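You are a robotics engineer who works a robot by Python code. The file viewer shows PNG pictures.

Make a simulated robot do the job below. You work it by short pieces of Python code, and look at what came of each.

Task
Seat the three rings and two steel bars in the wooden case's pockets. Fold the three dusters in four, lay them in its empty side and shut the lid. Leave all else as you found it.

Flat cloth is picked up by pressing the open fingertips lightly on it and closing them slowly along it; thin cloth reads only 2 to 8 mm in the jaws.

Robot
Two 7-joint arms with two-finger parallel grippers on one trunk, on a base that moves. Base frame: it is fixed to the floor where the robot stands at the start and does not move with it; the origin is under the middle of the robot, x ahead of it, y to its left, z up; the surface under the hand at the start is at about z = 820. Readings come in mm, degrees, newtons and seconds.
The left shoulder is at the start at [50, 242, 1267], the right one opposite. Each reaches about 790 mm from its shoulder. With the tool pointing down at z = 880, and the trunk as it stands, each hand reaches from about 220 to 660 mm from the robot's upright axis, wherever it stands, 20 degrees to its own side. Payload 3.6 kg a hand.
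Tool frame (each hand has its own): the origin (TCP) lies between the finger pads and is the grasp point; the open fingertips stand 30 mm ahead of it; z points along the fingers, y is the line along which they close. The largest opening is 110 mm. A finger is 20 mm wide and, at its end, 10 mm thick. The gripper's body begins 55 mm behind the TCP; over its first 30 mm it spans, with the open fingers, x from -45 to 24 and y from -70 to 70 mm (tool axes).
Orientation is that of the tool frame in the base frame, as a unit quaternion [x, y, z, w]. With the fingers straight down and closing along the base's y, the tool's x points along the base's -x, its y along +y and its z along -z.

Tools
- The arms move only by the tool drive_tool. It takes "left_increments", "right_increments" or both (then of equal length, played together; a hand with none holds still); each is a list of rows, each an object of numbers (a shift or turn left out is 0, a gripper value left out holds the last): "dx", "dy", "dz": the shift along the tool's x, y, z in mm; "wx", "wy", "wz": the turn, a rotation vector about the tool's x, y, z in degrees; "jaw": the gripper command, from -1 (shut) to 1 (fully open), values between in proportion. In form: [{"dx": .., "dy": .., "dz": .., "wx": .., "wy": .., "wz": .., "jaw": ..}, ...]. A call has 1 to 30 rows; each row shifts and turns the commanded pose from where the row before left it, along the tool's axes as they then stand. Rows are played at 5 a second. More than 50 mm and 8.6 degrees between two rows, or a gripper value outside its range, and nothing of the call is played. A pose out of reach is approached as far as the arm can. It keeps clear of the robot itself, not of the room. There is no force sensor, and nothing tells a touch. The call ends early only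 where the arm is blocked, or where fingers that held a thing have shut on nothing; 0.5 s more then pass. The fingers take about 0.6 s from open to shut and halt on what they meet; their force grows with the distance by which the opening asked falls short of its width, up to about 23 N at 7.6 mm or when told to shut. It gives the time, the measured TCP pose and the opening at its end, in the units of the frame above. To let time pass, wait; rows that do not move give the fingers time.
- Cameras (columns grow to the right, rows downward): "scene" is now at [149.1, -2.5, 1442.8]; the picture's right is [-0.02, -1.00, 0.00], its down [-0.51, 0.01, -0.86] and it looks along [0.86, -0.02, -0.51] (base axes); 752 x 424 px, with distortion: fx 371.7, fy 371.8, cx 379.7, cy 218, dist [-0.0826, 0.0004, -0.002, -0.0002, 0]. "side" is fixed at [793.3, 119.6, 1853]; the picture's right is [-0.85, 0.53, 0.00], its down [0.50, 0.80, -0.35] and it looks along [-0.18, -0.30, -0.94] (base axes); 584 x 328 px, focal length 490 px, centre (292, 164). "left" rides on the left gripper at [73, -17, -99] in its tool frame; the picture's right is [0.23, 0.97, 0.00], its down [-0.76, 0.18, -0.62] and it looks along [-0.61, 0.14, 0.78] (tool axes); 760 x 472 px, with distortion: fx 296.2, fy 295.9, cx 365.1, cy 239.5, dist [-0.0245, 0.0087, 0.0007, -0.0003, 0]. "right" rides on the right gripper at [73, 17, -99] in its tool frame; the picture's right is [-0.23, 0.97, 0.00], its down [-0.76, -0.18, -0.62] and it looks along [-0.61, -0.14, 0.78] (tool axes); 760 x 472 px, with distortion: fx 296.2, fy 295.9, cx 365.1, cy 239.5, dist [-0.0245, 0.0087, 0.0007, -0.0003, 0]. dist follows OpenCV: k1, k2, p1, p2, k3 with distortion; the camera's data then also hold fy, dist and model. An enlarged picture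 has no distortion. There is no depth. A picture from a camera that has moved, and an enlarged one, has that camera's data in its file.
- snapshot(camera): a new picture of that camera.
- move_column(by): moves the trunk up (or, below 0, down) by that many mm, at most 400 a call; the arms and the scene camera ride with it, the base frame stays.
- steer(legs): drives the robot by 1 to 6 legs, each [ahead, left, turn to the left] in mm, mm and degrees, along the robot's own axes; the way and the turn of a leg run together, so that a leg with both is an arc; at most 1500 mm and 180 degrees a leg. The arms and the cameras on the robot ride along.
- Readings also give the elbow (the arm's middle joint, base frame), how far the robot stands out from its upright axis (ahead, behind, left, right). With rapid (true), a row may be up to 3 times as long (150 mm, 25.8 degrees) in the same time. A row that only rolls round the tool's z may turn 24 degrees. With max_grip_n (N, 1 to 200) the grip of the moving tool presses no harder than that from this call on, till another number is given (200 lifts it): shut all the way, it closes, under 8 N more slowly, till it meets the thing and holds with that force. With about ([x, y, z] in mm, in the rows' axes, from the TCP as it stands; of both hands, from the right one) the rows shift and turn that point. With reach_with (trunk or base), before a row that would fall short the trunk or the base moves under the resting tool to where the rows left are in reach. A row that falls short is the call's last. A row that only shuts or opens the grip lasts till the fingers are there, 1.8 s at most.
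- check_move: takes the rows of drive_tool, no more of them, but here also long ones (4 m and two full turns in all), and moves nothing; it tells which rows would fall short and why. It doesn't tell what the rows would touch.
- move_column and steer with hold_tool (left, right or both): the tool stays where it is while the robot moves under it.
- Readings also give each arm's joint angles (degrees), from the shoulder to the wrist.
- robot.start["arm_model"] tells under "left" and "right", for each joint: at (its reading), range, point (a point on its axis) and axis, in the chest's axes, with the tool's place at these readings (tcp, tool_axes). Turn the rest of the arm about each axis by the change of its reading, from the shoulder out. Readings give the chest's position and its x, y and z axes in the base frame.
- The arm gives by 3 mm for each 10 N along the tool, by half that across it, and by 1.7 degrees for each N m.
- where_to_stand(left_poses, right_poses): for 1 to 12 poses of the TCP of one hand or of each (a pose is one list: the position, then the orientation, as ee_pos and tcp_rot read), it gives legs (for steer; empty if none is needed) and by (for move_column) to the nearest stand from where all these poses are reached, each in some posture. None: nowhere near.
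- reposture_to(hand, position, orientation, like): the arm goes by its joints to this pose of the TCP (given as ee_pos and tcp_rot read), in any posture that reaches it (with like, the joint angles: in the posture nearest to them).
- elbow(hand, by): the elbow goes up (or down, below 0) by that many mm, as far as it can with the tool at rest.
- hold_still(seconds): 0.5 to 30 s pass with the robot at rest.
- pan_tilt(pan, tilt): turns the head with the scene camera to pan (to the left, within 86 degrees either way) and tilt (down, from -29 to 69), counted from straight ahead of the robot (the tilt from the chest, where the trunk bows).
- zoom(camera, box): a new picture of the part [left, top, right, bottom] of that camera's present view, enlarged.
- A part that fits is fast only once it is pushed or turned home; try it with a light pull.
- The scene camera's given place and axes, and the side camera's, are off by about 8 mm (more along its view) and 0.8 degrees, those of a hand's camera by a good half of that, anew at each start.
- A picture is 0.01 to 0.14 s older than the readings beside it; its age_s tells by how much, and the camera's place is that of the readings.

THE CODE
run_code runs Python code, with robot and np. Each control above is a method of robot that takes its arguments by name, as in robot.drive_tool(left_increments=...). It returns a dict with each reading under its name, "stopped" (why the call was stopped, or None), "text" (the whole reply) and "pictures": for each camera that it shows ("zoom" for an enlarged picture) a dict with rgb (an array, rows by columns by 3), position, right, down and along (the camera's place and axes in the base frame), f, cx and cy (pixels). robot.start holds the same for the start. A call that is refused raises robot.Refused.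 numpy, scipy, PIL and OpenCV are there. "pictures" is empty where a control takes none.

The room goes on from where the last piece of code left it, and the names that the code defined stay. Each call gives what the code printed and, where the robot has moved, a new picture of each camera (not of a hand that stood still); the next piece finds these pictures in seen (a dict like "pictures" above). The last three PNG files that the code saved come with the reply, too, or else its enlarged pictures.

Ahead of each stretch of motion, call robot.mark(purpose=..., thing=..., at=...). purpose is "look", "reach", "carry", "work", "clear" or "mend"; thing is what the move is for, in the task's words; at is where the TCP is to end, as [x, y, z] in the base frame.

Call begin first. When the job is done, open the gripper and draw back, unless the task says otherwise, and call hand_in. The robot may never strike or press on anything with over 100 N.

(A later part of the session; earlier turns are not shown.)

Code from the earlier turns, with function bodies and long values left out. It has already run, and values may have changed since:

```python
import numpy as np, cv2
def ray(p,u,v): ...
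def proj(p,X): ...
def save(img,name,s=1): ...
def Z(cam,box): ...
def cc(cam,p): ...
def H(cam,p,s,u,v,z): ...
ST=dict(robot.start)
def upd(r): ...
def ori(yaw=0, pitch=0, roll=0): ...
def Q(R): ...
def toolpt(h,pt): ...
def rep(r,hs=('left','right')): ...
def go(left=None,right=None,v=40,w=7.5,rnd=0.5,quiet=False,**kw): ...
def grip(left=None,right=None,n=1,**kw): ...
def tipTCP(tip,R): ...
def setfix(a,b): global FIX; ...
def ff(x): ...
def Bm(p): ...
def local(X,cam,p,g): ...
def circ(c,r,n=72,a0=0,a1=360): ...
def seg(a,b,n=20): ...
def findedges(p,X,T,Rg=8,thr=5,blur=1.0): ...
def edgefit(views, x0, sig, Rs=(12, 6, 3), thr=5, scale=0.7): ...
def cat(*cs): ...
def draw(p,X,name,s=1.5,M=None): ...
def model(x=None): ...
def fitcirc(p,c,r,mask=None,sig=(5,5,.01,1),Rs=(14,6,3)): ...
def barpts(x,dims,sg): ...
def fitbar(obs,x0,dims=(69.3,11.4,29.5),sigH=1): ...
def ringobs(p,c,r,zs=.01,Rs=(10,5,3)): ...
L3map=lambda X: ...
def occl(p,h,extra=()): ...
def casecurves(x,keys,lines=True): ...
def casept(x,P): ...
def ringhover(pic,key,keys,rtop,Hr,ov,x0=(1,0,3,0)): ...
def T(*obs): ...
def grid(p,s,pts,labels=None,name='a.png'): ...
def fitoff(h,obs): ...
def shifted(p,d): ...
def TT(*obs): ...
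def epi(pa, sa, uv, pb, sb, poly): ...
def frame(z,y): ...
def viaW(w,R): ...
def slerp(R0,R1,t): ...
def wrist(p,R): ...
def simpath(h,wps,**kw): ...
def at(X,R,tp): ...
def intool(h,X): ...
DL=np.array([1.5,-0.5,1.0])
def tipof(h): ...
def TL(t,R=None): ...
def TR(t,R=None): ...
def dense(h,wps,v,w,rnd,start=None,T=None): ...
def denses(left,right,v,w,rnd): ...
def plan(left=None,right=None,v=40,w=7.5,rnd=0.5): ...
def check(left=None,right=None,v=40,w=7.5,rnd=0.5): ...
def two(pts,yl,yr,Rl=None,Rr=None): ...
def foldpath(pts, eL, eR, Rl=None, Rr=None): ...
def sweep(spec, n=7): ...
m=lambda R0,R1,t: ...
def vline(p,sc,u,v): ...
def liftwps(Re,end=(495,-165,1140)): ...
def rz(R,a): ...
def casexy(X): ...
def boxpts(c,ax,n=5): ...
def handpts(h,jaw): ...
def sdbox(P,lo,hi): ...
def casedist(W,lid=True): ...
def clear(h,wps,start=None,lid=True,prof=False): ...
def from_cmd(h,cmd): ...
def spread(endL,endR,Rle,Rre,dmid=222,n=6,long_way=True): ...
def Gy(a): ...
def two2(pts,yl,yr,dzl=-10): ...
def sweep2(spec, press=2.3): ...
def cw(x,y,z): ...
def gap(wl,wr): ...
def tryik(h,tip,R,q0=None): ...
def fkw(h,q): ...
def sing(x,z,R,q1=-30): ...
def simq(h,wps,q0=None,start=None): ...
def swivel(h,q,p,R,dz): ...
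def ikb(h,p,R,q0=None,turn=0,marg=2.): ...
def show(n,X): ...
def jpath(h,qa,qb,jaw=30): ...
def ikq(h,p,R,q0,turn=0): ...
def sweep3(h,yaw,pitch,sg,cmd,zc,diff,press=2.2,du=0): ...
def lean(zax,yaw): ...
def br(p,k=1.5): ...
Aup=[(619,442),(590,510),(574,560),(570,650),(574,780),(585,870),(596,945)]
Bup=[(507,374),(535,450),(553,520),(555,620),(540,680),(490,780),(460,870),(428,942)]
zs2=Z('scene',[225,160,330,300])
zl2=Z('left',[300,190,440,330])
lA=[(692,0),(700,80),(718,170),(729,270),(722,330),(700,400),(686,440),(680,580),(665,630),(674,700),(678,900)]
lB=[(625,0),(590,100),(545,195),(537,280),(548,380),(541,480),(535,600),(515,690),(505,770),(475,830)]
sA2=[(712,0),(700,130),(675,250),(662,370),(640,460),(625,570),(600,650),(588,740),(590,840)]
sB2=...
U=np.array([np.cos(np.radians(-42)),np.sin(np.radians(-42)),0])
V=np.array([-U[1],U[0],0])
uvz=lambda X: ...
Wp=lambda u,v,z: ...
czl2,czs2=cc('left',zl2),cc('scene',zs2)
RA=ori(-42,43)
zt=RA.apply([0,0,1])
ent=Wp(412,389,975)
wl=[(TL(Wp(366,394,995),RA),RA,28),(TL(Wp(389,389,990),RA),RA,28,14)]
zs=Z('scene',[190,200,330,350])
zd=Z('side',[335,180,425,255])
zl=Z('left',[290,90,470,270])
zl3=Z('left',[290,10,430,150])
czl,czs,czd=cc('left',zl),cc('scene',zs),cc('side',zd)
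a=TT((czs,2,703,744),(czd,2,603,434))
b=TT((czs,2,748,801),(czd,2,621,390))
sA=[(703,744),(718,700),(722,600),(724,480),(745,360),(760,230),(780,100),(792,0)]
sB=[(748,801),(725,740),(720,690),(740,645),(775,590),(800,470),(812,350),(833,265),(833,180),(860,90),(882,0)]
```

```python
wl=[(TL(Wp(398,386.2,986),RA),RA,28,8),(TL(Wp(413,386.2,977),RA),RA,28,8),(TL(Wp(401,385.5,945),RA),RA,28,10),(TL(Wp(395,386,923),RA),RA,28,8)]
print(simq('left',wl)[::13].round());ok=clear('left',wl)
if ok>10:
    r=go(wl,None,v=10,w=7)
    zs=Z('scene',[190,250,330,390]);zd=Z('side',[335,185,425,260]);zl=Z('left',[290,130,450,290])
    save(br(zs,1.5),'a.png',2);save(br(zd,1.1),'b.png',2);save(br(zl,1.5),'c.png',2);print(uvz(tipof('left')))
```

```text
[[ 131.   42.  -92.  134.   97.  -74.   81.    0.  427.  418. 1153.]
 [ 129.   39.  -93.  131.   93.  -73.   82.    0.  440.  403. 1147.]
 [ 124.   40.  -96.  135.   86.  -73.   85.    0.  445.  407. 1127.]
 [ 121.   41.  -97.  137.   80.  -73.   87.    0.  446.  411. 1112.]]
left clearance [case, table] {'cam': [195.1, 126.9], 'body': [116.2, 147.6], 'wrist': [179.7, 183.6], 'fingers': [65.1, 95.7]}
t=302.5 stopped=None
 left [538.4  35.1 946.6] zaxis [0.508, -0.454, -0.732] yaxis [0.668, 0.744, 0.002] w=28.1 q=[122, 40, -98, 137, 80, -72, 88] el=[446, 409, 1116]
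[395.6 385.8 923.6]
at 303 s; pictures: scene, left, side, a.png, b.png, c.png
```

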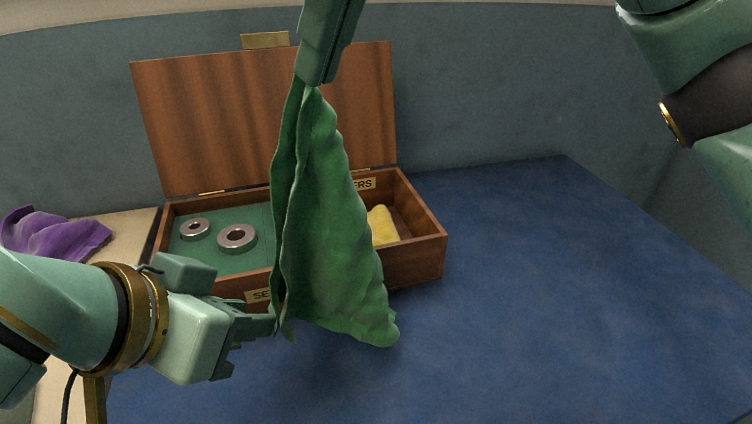

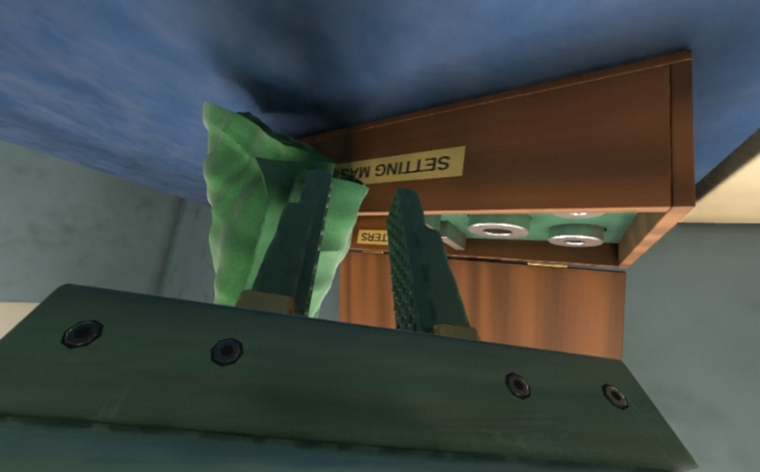

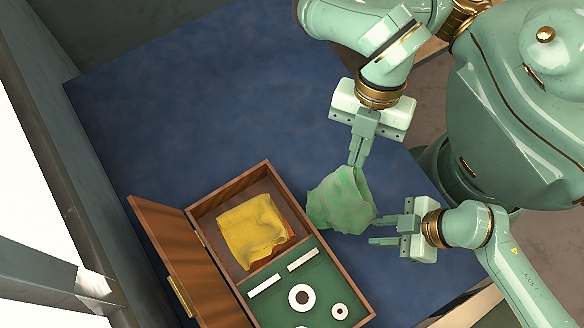

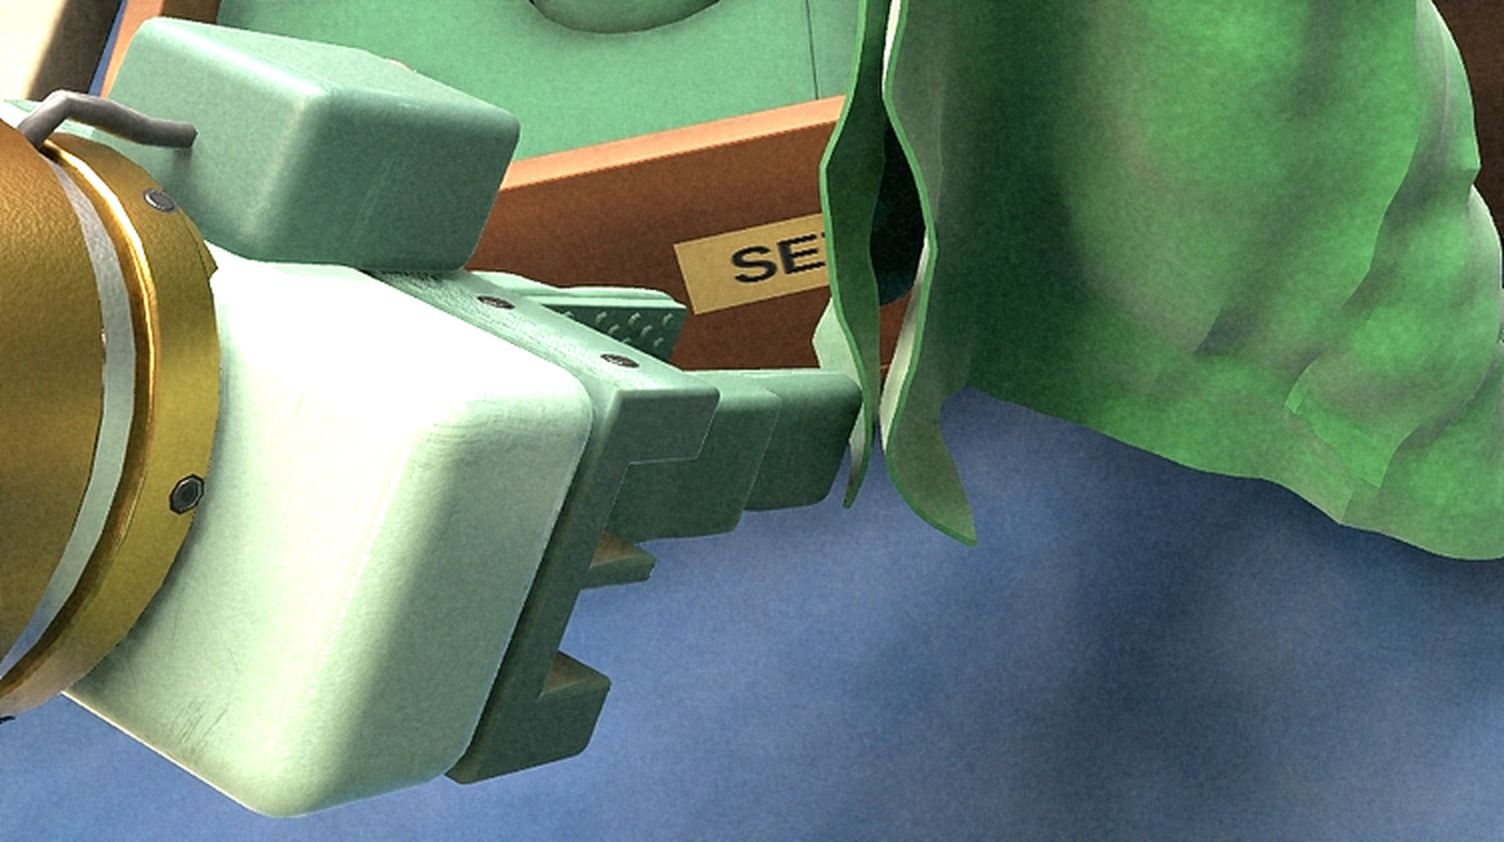

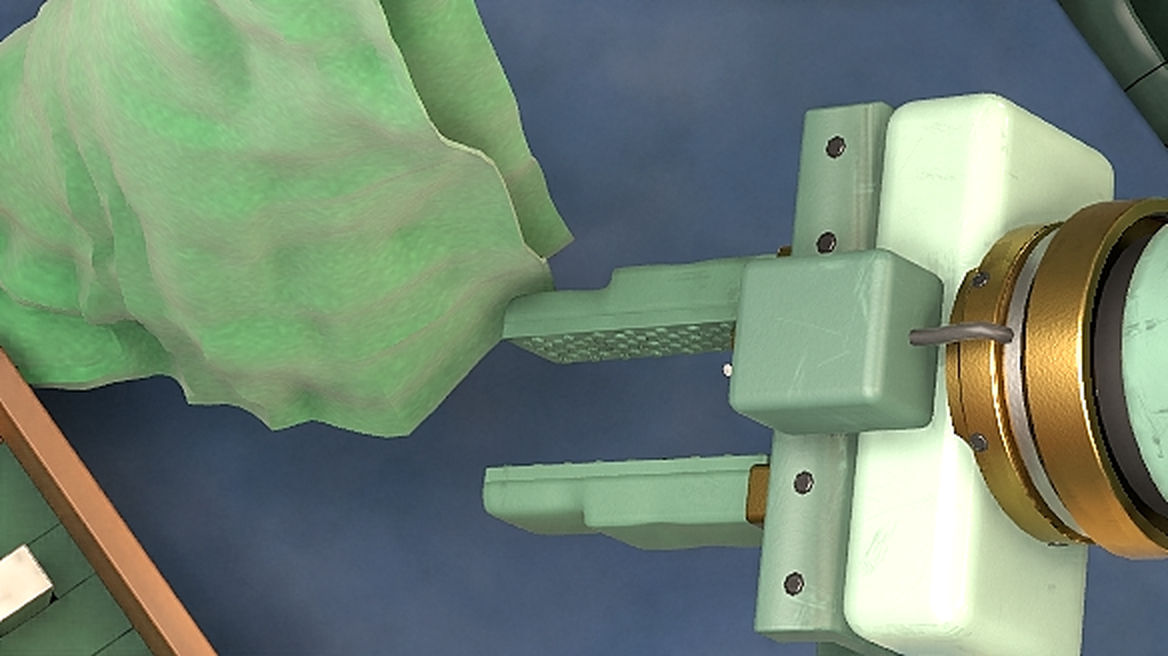

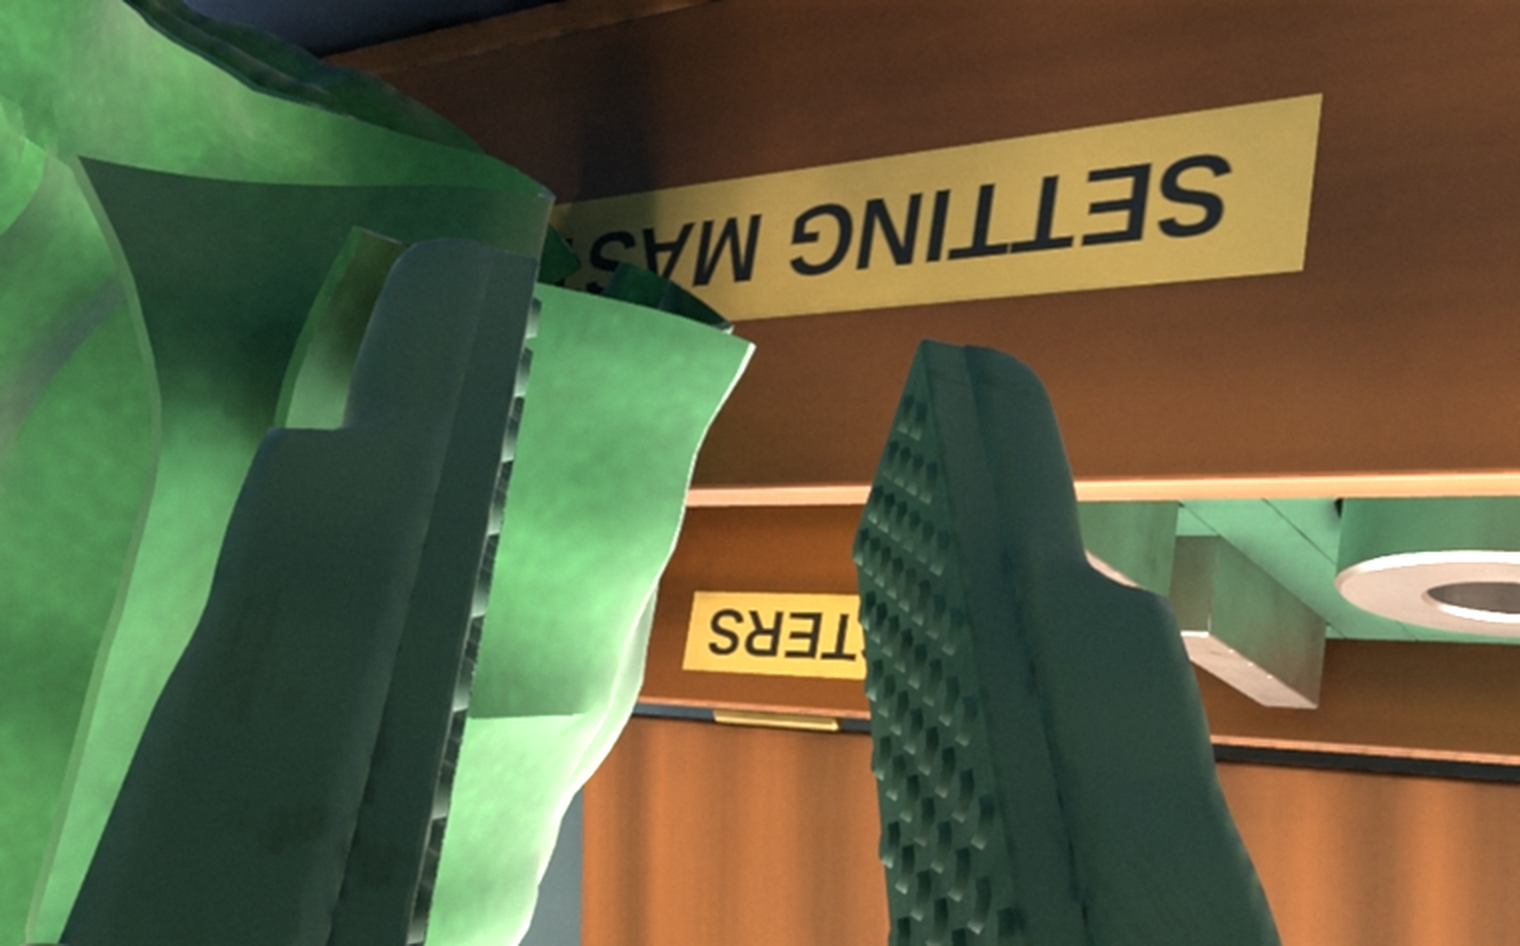

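```python
robot.mark(purpose='mend',thing='free corner of the green duster',at=[float(v) for v in TL(Wp(366,386,952),RA)])
wl=[(TL(Wp(380,386,936),RA),RA,32,6),(TL(Wp(366,386,952),RA),RA,34,6)]
print(simq('left',wl)[-1].round())
r=go(wl,None,v=6,w=7)
import time as _t
pp=[]
for i in range(4):
    pp.append(Z('left',[270,60,450,240]))
ims=[cv2.resize(br(p,1.4),None,fx=1,fy=1) for p in pp]
save(np.vstack([np.hstack(ims[:2]),np.hstack(ims[2:])]),'c.png',1)
zs=Z('scene',[190,220,330,370]);zd=Z('side',[335,185,425,260])
save(br(zs,1.5),'a.png',2);save(br(zd,1.1),'b.png',2);print(uvz(tipof('left')))
```

```text
[ 127.   45.  -96.  141.   88.  -73.   87.    0.  424.  431. 1134.]
t=305.0 stopped=None
 left [516.1  55.3 973.9] zaxis [0.508, -0.455, -0.732] yaxis [0.667, 0.745, -0.001] w=34.0 q=[127, 45, -96, 142, 88, -74, 87] el=[425, 430, 1134]
[365.5 385.8 951. ]
at 305 s; pictures: scene, left, side, c.png, a.png, b.png
```

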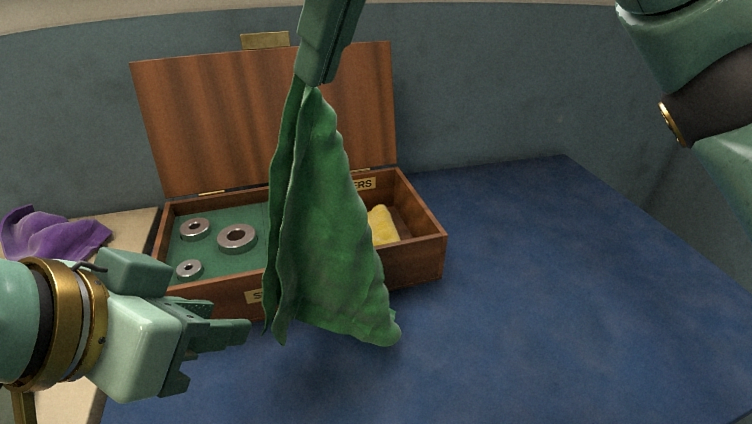

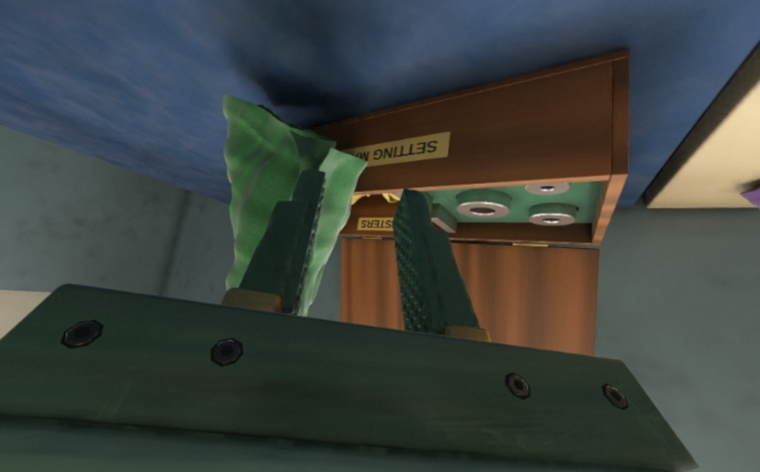

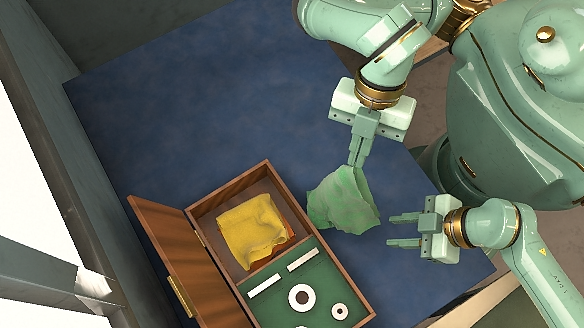

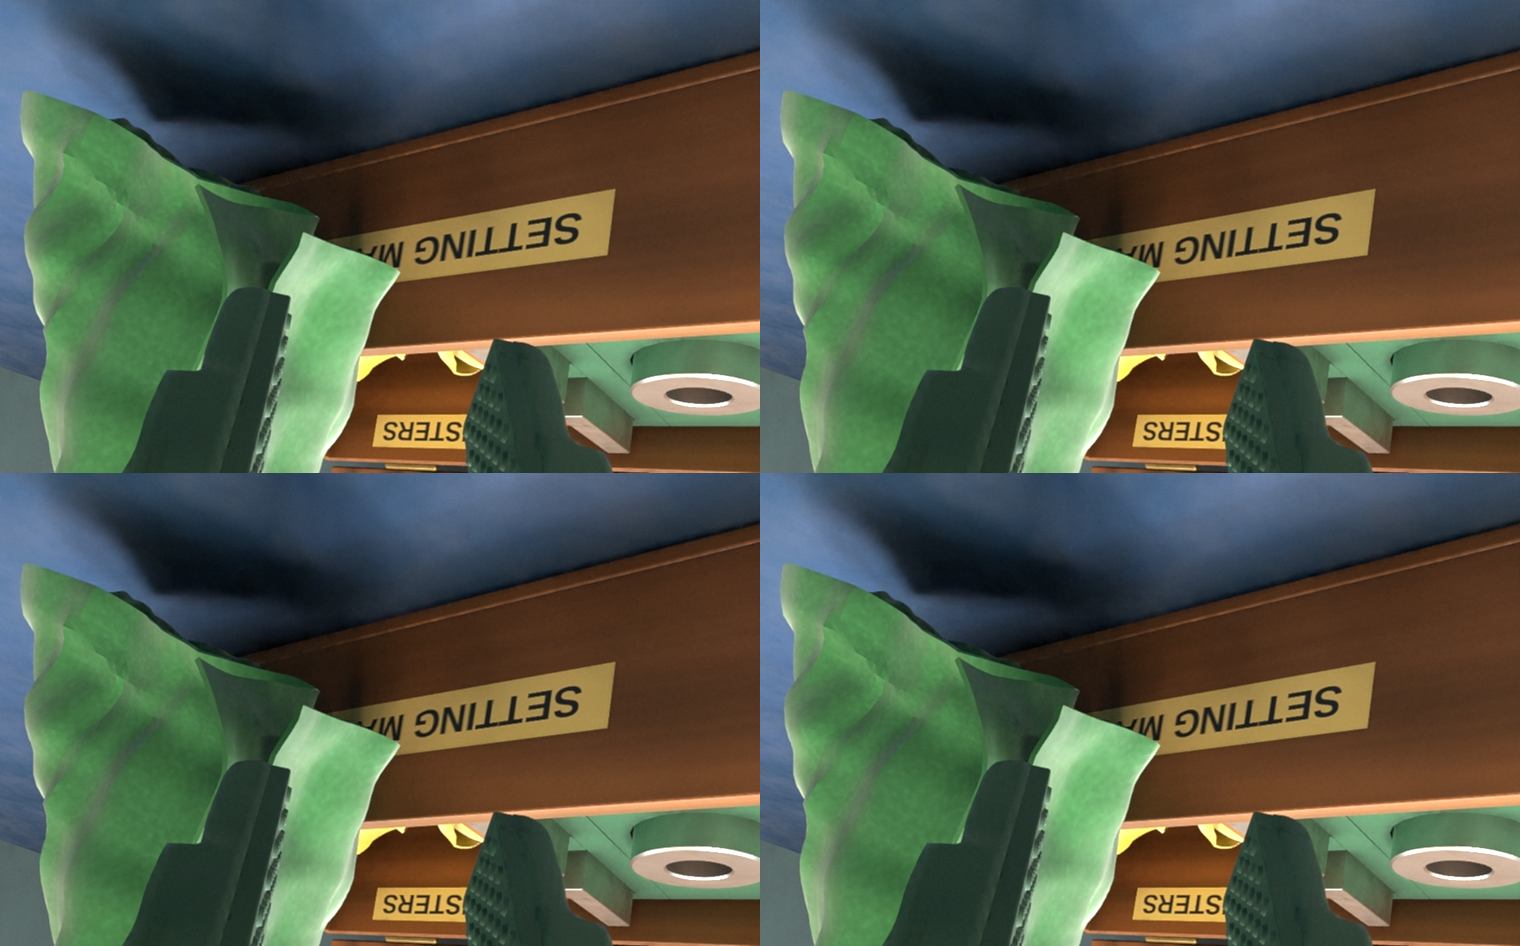

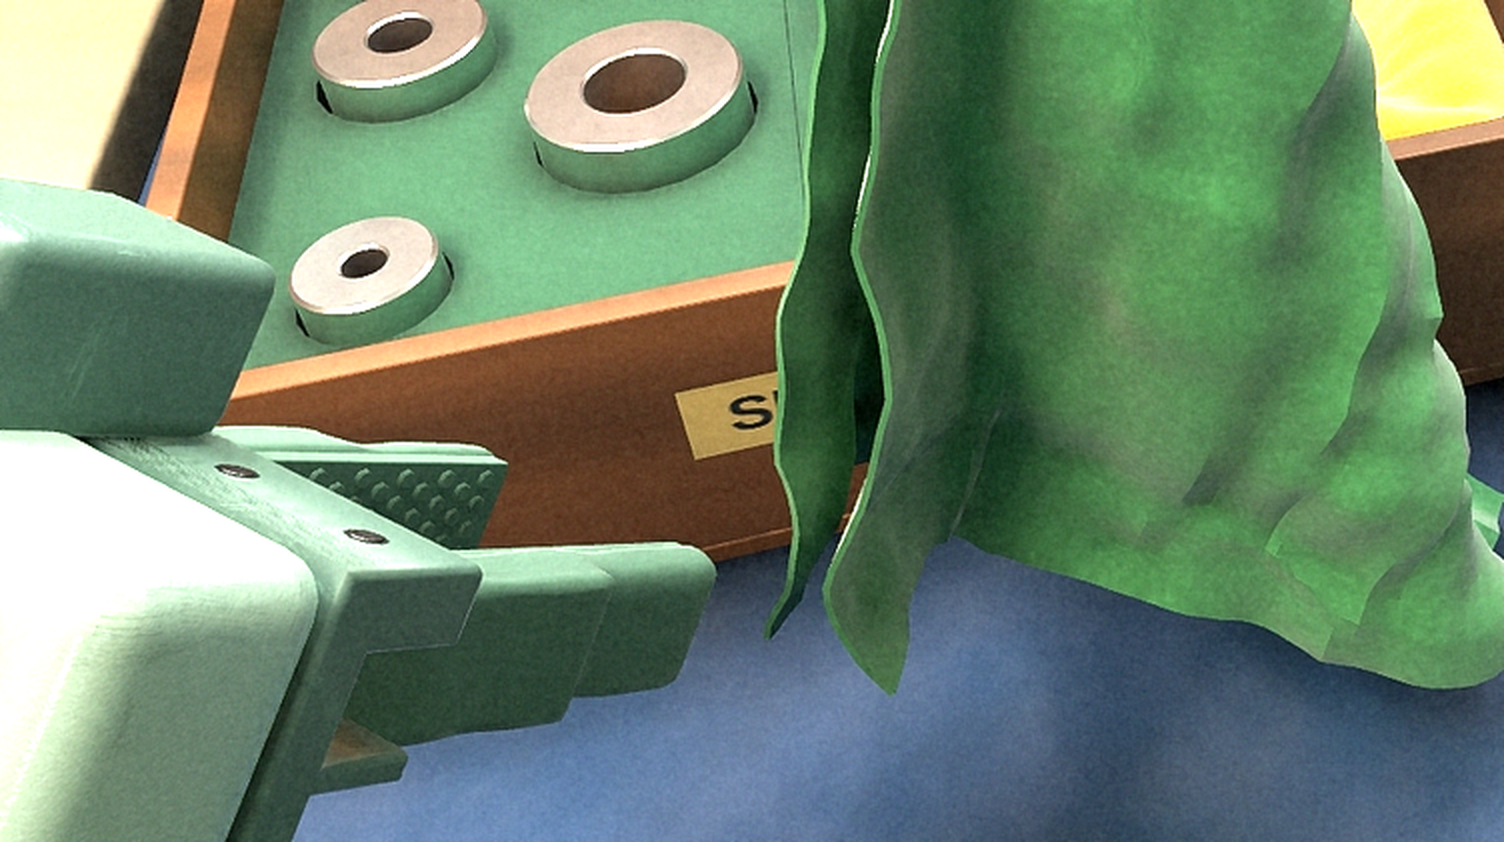

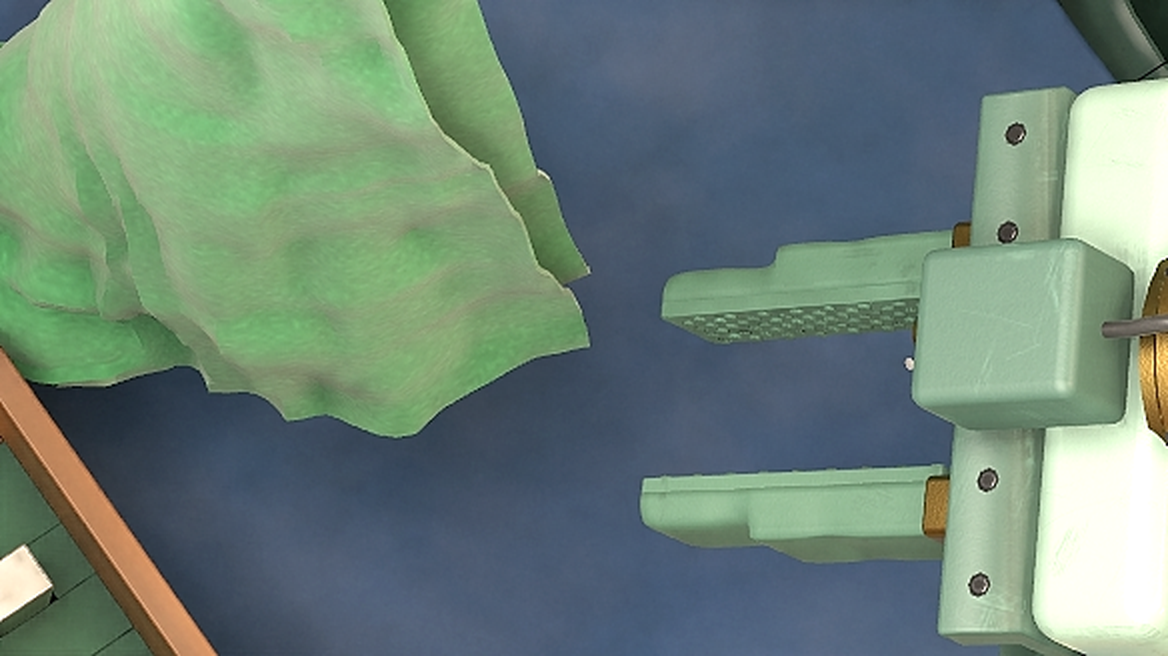

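```python
zl=Z('left',[275,115,385,225]);save(br(zl,1.9),'c.png',2)
czl,czs,czd=cc('left',pp[0]),cc('scene',zs),cc('side',zd)
a=TT((czs,2,768,636),(czd,2,590,346),(czl,1,303,234));print('A',uvz(a[0]),a)
b=TT((czs,2,893,694),(czd,2,590,270),(czl,1,197,185));print('B',uvz(b[0]),b)
print('A bend',uvz(TT((czd,2,400,437),(czl,1,399,272))[0]))
sA=[(768,636),(790,590),(794,520),(777,460),(782,400),(779,320),(800,260),(808,150),(822,40)]
sB=[(893,694),(850,655),(828,600),(840,555),(870,490),(888,400),(880,320),(856,250),(872,150),(880,60)]
dA=[(590,346),(583,315),(570,290),(540,266),(520,215),(490,167),(445,135),(425,95),(400,30)]
dB=[(590,270),(565,220),(550,177),(535,168),(520,110),(495,50),(478,0)]
print('A',[(uvz(x[0]).tolist(),x[1]) for x in [epi(czs,2,uv,czd,2,dA) for uv in sA[1:]]])
print('B',[(uvz(x[0]).tolist(),x[1]) for x in [epi(czs,2,uv,czd,2,dB) for uv in sB[1:]]])
print('pad corner',uvz(TT((czd,2,663,316),(czs,2,716,566))[0]),uvz(toolpt('left',[-10,-17,30])-DL),uvz(TT((czd,2,718,343),(czl,1,291,296))[0]),uvz(toolpt('left',[10,-17,30])-DL))
```

```text
A [381.4 366.5 924.5] (array([528.7,  17.1, 924.5]), [1.3, 0.4, 1.4])
B [383.9 344.9 917.6] (array([516.1,  -0.5, 917.6]), [2.6, 2.6, 1.1])
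A bend [419.2 391.7 912.3]
A [([385.2, 361.5, 934.1], np.float64(0.03)), ([389.7, 361.3, 947.7], np.float64(0.02)), ([391.7, 364.0, 959.2], np.float64(0.0)), ([396.4, 364.7, 968.7], np.float64(0.02)), ([401.3, 366.6, 981.9], np.float64(0.05)), ([405.8, 363.7, 992.7], np.float64(0.04)), ([411.9, 363.0, 1011.6], np.float64(0.03)), ([418.8, 362.2, 1028.9], np.float64(0.08))]
B [([383.5, 348.9, 926.1], np.float64(0.05)), ([384.9, 352.4, 937.3], np.float64(0.03)), ([388.5, 351.0, 945.7], np.float64(0.04)), ([394.6, 347.4, 957.6], np.float64(0.04)), ([400.3, 345.1, 974.6], np.float64(0.04)), ([404.5, 347.6, 987.7], np.float64(0.02)), ([406.3, 351.3, 999.9], np.float64(0.01)), ([411.7, 349.2, 1017.1], np.float64(0.03)), ([415.9, 348.1, 1032.1], np.float64(0.03))]
pad corner [371.9 363.6 953.3] [372.9 368.9 957.8] [356.8 367.8 947.9] [358.3 368.8 944.1]
at 305 s; pictures: c.png
```

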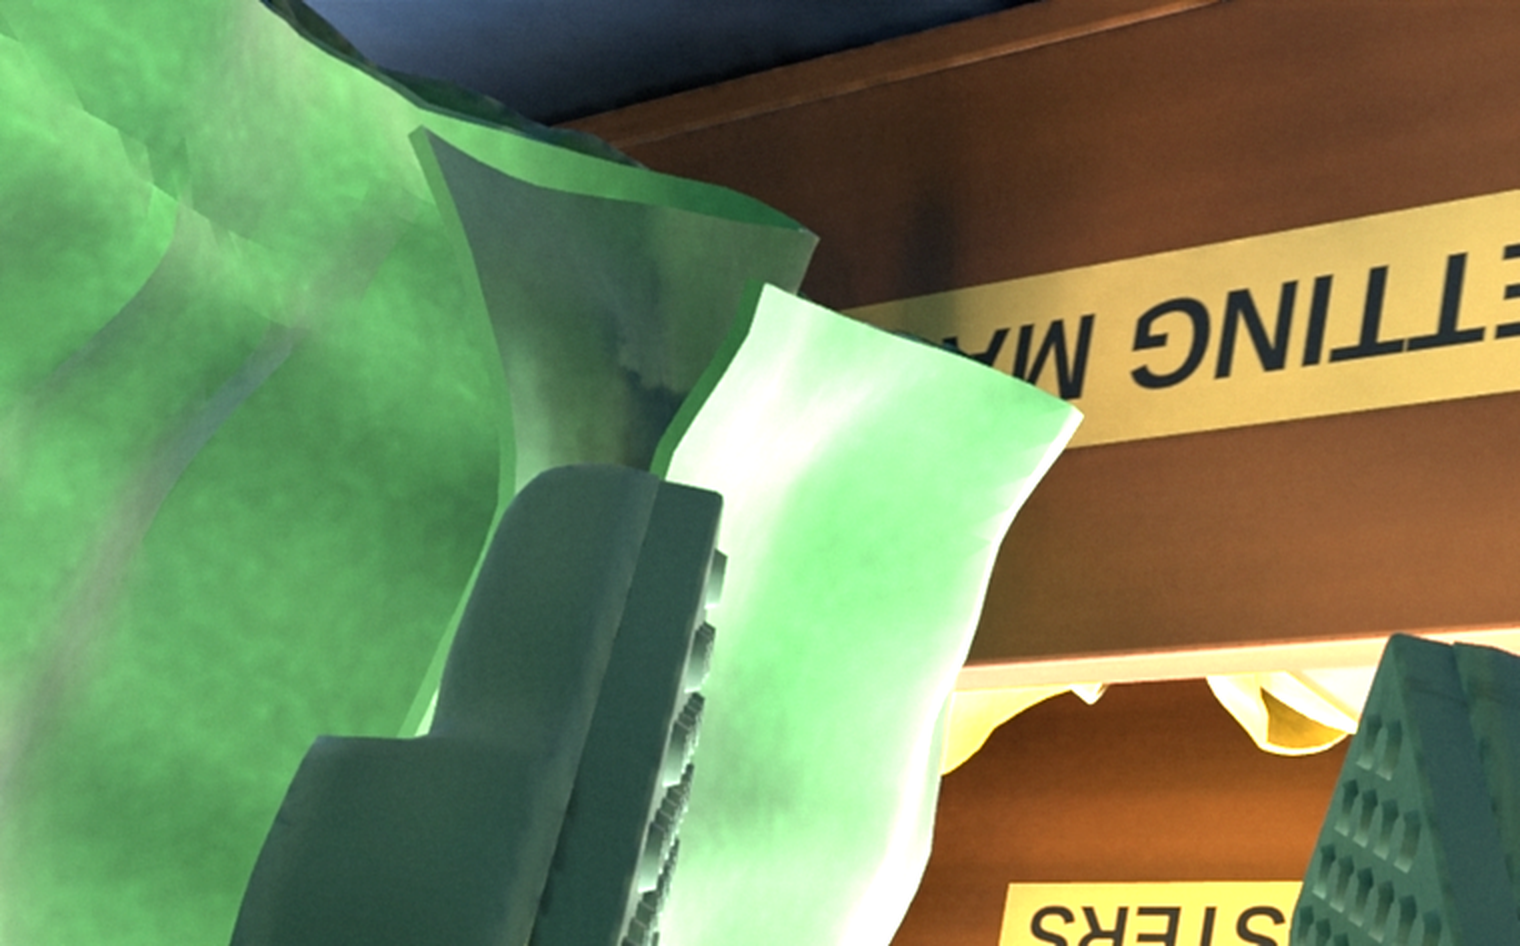

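```python
for yaw in(-8,-15,-22):
  for pit in (35,40,45,50):
    R=ori(yaw,pit);w=[(TL((515,22,930),R),R,24),(TL((548,20,918),R),R,24)]
    o1=simq('left',w[:1]);o=simq('left',w);print(yaw,pit,o1[-1].round().astype(int),o[-1].round().astype(int),o[:,7].max().round(1),ikb('left',w[0][0],R)[1])
czl=cc('left',zl)
dAb=[(590,346),(540,355),(480,385),(440,408),(415,434),(400,437)]
print('Abot',[(x[0].round(1).tolist(),x[1]) for x in [epi(czd,2,uv,czl,2,[(765,287),(900,335),(1080,410)]) for uv in dAb]])
sBb=[(893,694),(908,650),(908,600),(925,550),(950,538)]
print('Bbot',[(x[0].round(1).tolist(),x[1]) for x in [epi(czl,2,uv,czs,2,sBb) for uv in [(420,130),(470,165),(540,187),(680,210),(815,235)]]])
print('Aup',[(x[0].round(1).tolist(),x[1]) for x in [epi(czl,2,uv,czs,2,sA) for uv in [(762,286),(735,335),(690,400),(657,462)]]])
print('Bup',[(x[0].round(1).tolist(),x[1]) for x in [epi(czl,2,uv,czs,2,sB) for uv in [(450,200),(485,300),(505,400),(507,490),(455,630),(415,725)]]])
```

```text
-8 35 [ 141   19 -105  134  104  -92  139    0  451  303 1215] [ 136   20 -106  129  100  -91  134    0  463  308 1193] 0.0 0.0
-8 40 [ 141   17 -106  137  100  -94  146    0  452  295 1217] [ 136   19 -108  132   95  -93  140    0  464  303 1194] 0.8 0.0
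-8 45 [ 150   12 -114  140   92  -87  152    0  428  269 1256] [ 144   14 -116  135   88  -87  147    0  447  280 1230] 5.5 0.0
-8 50 [ 163    2 -123  142   83  -73  162    2  377  216 1304] [ 155    5 -125  138   79  -77  158    0  412  235 1275] 11.9 1.8
-15 35 [ 138   23 -103  136  101  -90  131    0  454  323 1202] [ 134   24 -105  131   97  -88  125    0  463  328 1180] 0.0 0.0
-15 40 [ 138   22 -105  139   95  -92  137    0  455  318 1202] [ 133   23 -106  134   90  -91  131    0  465  326 1178] 0.8 0.0
-15 45 [ 154   14 -118  142   84  -76  145    2  414  282 1268] [ 145   18 -118  137   81  -80  139    0  442  300 1230] 6.9 1.6
-15 50 [ 168    1 -129  142   73  -61  157   12  358  216 1317] [ 157    8 -129  140   70  -69  153    0  406  251 1280] 15.5 11.6
-22 35 [ 136   27 -102  137   98  -87  121    0  454  343 1188] [ 131   27 -103  132   94  -85  115    0  462  347 1167] 0.0 0.0
-22 40 [ 135   27 -103  141   91  -89  128    0  456  342 1185] [ 131   28 -104  136   87  -87  121    0  463  349 1162] 0.7 0.0
-22 45 [ 159   15 -124  142   76  -63  137    9  395  288 1285] [ 144   22 -119  139   75  -74  131    0  440  324 1223] 8.7 7.7
-22 50 [ 168    5 -132  142   64  -55  152   21  359  236 1317] [ 157   12 -131  142   61  -64  147    0  407  275 1276] 19.3 19.0
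Abot [([529.0, 17.8, 925.3], np.float64(1.19)), ([538.0, 12.5, 920.6], np.float64(0.0)), ([552.3, 10.5, 916.2], np.float64(0.03)), ([562.3, 9.8, 913.7], np.float64(0.04)), ([570.3, 11.6, 912.8], np.float64(0.05)), ([573.2, 10.1, 911.5], np.float64(0.09))]
Bbot [([519.8, -4.3, 916.2], np.float64(0.01)), ([525.5, -5.9, 915.1], np.float64(0.04)), ([531.8, -6.1, 913.2], np.float64(0.02)), ([546.0, -7.3, 907.0], np.float64(0.04)), ([560.9, -8.9, 899.6], np.float64(2.57))]
Aup [([532.8, 14.6, 922.8], np.float64(0.01)), ([532.9, 13.0, 925.9], np.float64(0.02)), ([531.8, 11.3, 930.6], np.float64(0.04)), ([530.9, 10.5, 935.1], np.float64(0.01))]
Bup [([518.7, 1.3, 922.5], np.float64(0.07)), ([521.0, 3.4, 928.2], np.float64(0.04)), ([523.2, 4.4, 933.8], np.float64(0.06)), ([526.3, 2.8, 938.2], np.float64(0.02)), ([528.0, -1.4, 946.5], np.float64(0.05)), ([529.3, -4.8, 952.2], np.float64(0.0))]
at 305 s; pictures: none, as the robot has not moved
```

```python
U=np.array([np.cos(np.radians(-8)),np.sin(np.radians(-8)),0]);V=np.array([-U[1],U[0],0])
RA=ori(-8,39)
wl=[(TL(Wp(495,96,912),RA),RA,24)]
o=simq('left',wl);print(o[::8].round(),o[:,7].max());ok=clear('left',wl);c=check(wl,None,v=10,w=5)
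if ok>10 and c:
    robot.mark(purpose='reach',thing='free corner of the green duster',at=[float(v) for v in TL(Wp(538,94,916),RA)])
    r=go(wl,None,v=10,w=5)
    zs=Z('scene',[215,270,335,380]);zd=Z('side',[345,190,420,255]);zl=Z('left',[280,130,400,250])
    save(br(zs,1.5),'a.png',2);save(br(zd,1.1),'b.png',2);save(br(zl,1.7),'c.png',2);print(uvz(tipof('left')))
```

```text
[[ 127.   45.  -96.  141.   88.  -74.   87.    0.  425.  431. 1133.]
 [ 128.   44.  -97.  142.   87.  -76.   93.    0.  429.  423. 1138.]
 [ 135.   35. -104.  142.   87.  -80.  112.    4.  439.  385. 1175.]
 [ 142.   25. -110.  142.   89.  -83.  132.    1.  441.  334. 1216.]
 [ 145.   16. -112.  140.   94.  -86.  146.    0.  442.  289. 1234.]] 4.145922979365779
left clearance [case, table] {'cam': [223.4, 126.1], 'body': [150.3, 141.8], 'wrist': [214.8, 181.6], 'fingers': [95.3, 85.2]}
10 rows: every row is in reach
t=307.2 stopped=None
 left [486.7  28.7 936.6] zaxis [0.629, -0.094, -0.772] yaxis [0.143, 0.99, -0.004] w=25.2 q=[138, 17, -107, 140, 98, -96, 150] el=[459, 292, 1206]
[495.5  96.3 912.5]
at 307 s; pictures: scene, left, side, a.png, b.png, c.png
```

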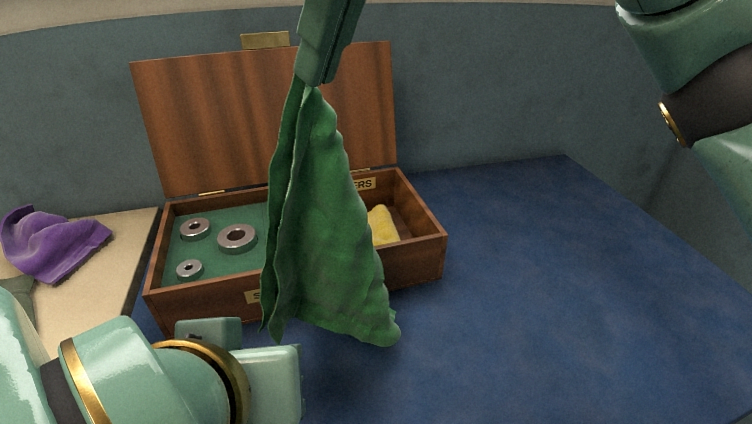

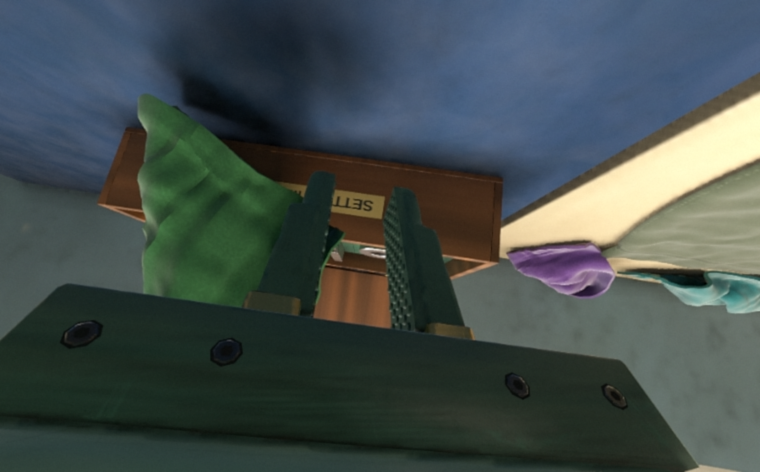

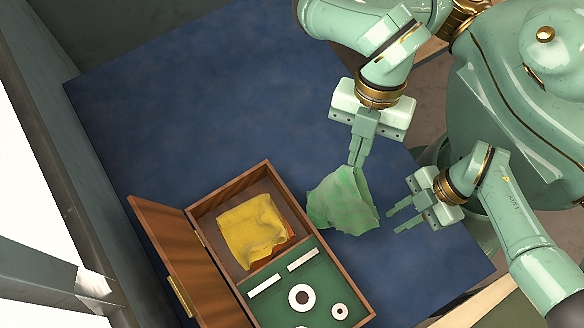

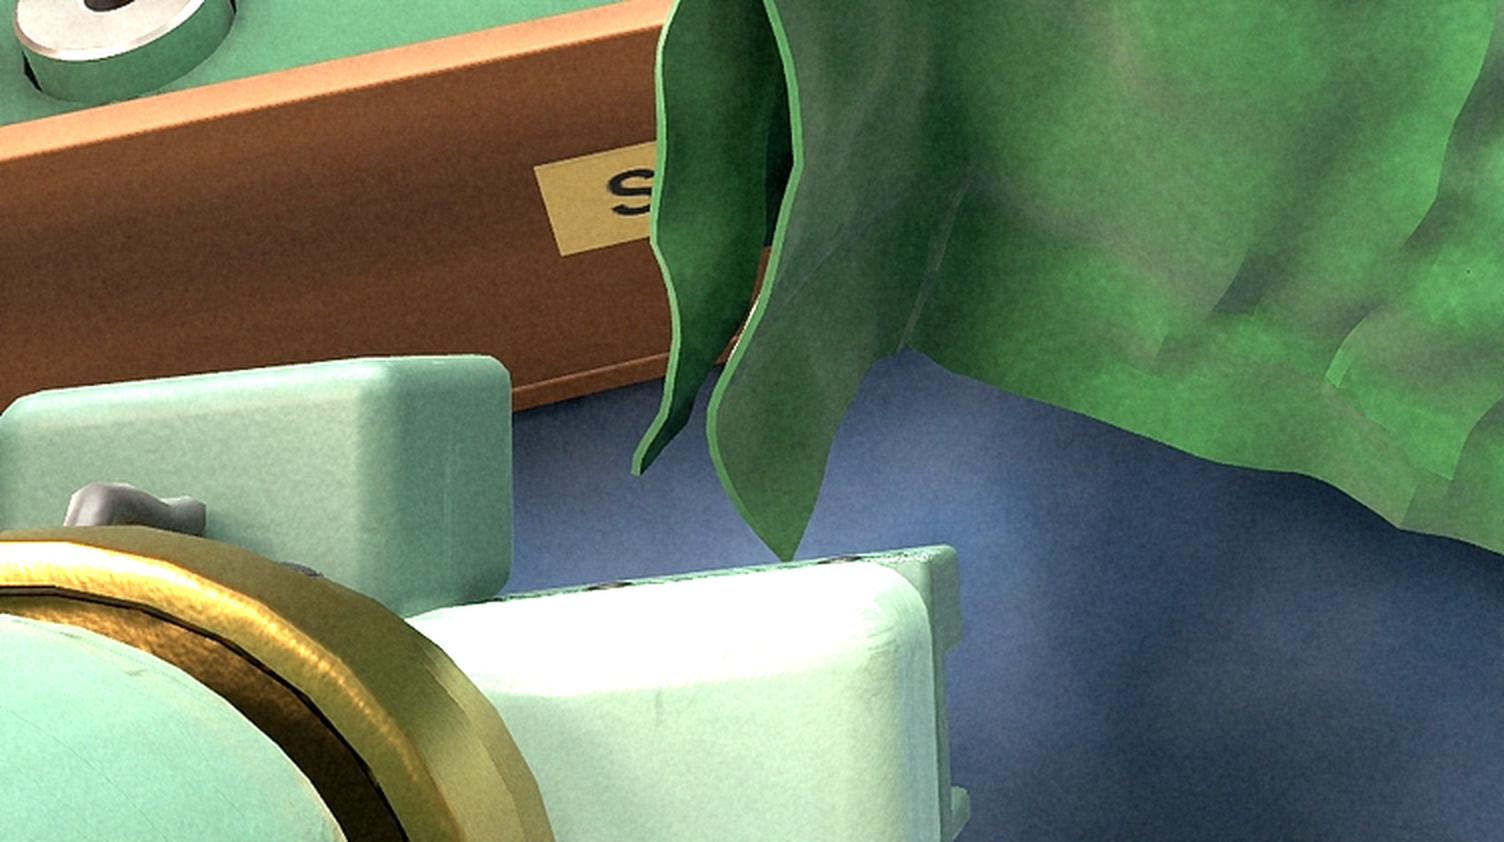

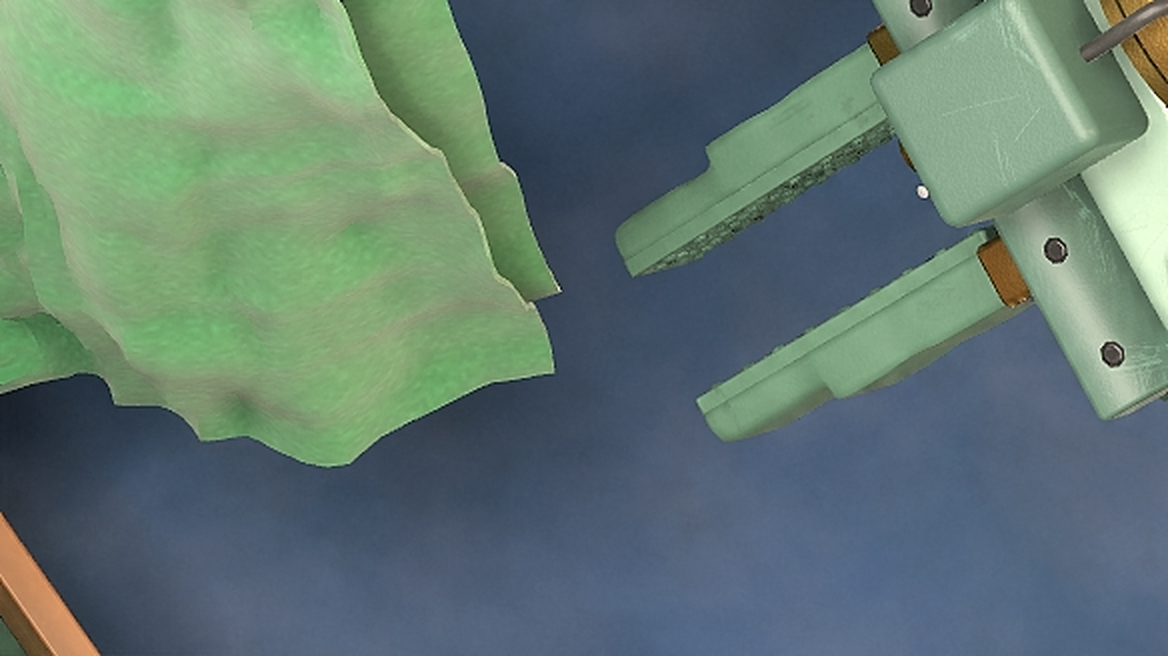

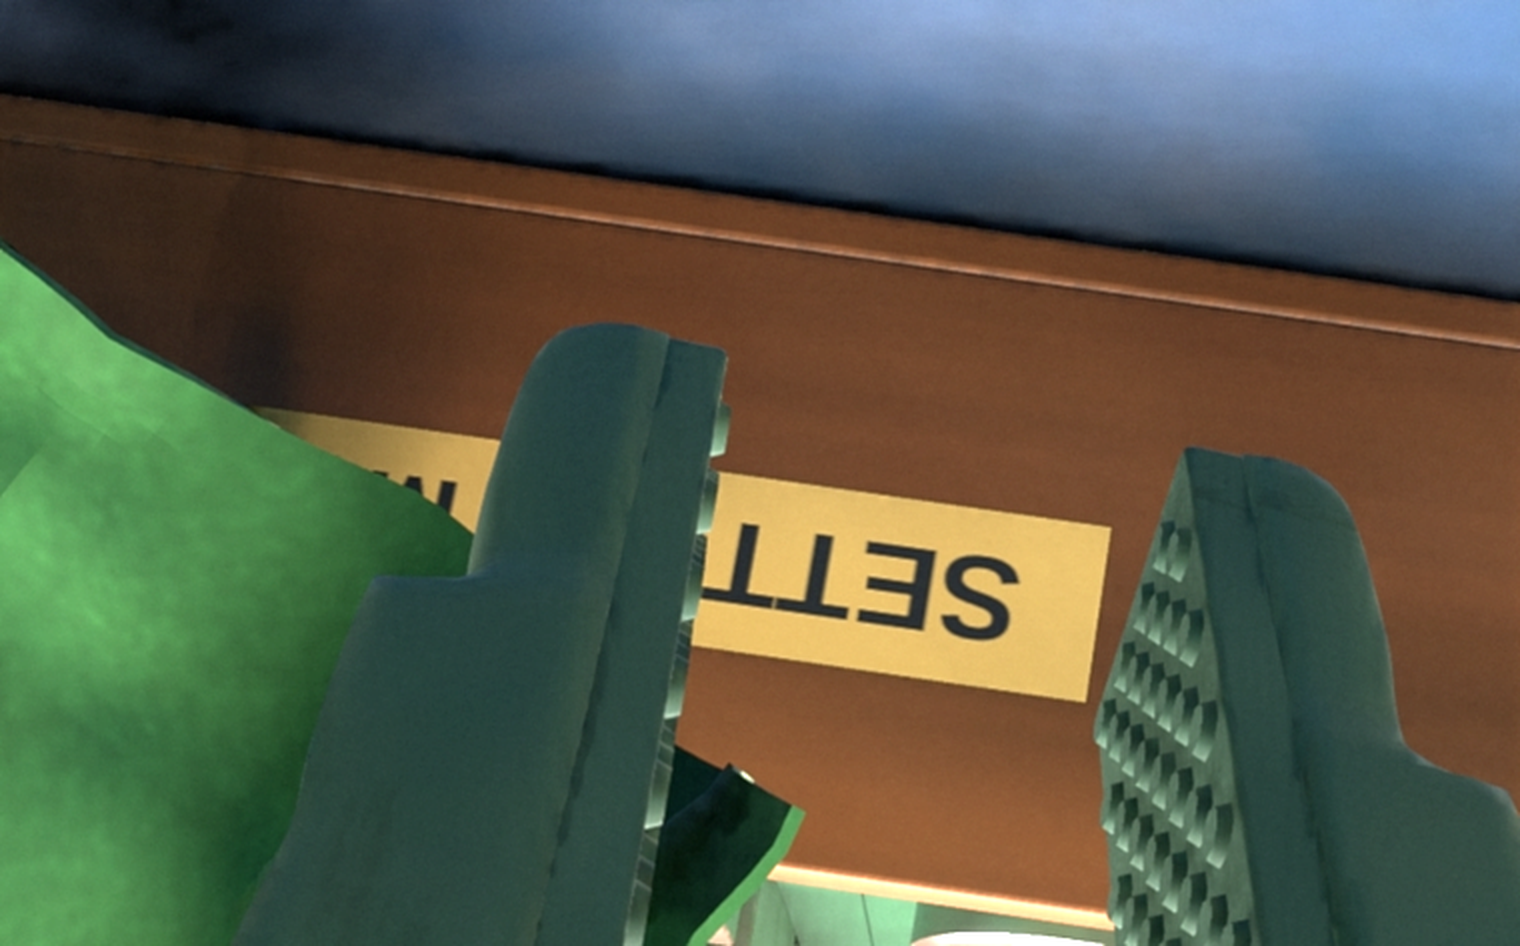

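```python
czl,czs,czd=cc('left',zl),cc('scene',zs),cc('side',zd)
a=TT((czs,2,637,474),(czd,2,553,372),(czl,2,798,810));print('A',uvz(a[0]),a, uvz(TT((czd,2,553,372),(czl,2,798,810))[0]))
b=TT((czs,2,786,565),(czd,2,561,291));print('B',uvz(b[0]),b)
sA=[(637,474),(640,450),(665,415),(675,350),(672,290),(654,240),(661,150),(659,50),(675,0)]
sB=[(786,565),(745,520),(718,470),(711,420),(725,370),(765,290),(798,165),(792,70),(770,0)]
dA=[(553,372),(550,345),(535,308),(497,275),(480,220),(445,155),(390,112),(365,60),(343,0)]
dB=[(561,291),(535,230),(515,175),(498,160),(485,105),(460,40),(445,0)]
print('A',[(uvz(x[0]).tolist()) for x in [epi(czs,2,uv,czd,2,dA) for uv in sA[1:]]])
print('B',[(uvz(x[0]).tolist()) for x in [epi(czs,2,uv,czd,2,dB) for uv in sB[1:]]])
for nm,uv in [('pad',(633,277)),('back',(616,237))]:
    print(nm,uvz(H('side',zd,2,uv[0],uv[1],(toolpt('left',[-10,0,30])-DL)[2])))
print(uvz(toolpt('left',[-10,-12.6,30])-DL))
# corner's lateral distance from the pad plane, in the hand camera
o,d=ray(czl,(798+.5)/2-.5,(810+.5)/2-.5);o2,d2=ray(czl,(662+.5)/2-.5,(810+.5)/2-.5);dist=np.linalg.norm(a[0]-o);print(uvz(o+d*dist),uvz(o2+d2*dist))
```

```text
A [524.6  93.1 924.3] (array([532.5,  19.1, 924.3]), [0.9, 0.8, 0.9]) [525.3  93.2 924.9]
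B [514.1  76.5 914. ] (array([519.7,   4.2, 914. ]), [1.8, 1.8])
A [[525.1, 92.1, 927.1], [525.3, 87.8, 933.2], [527.5, 85.2, 942.8], [529.9, 84.4, 951.2], [531.9, 85.4, 958.5], [536.4, 83.2, 969.4], [541.1, 81.8, 981.8], [542.2, 78.8, 988.8]]
B [[515.8, 78.6, 922.9], [518.0, 81.0, 930.6], [519.8, 80.7, 938.1], [521.5, 78.0, 945.3], [523.8, 71.5, 956.6], [527.3, 65.2, 974.2], [531.5, 64.5, 985.9], [534.1, 65.9, 995.0]]
pad [500.5  82.3 918.8]
back [499.8  73.8 918.8]
[503.2  83.7 918.9]
[524.8  92.6 925. ] [525.5  83.3 926.7]
at 307 s; pictures: none, as the robot has not moved
```

```python
ims=[]
for i in range(4):
    upd(robot.hold_still(seconds=0.6));z=Z('scene',[235,275,315,355]);ims.append(br(z,1.5))
    d=np.abs(cv2.GaussianBlur(ims[-1],(0,0),2).astype(int)-cv2.GaussianBlur(ims[max(i-1,0)],(0,0),2)).mean();print(ST.get('time'),round(d,2))
save(np.vstack([np.hstack(ims[:2]),np.hstack(ims[2:])]),'a.png',1)
zs=Z('scene',[215,270,335,380]);zd=Z('side',[345,190,420,255]);zl=Z('left',[280,160,400,280])
save(br(zd,1.1),'b.png',2);save(br(zl,1.7),'c.png',2)
```

```text
None 0.0
None 1.71
None 1.85
None 2.41
at 310 s; pictures: scene, side, a.png, b.png, c.png
```

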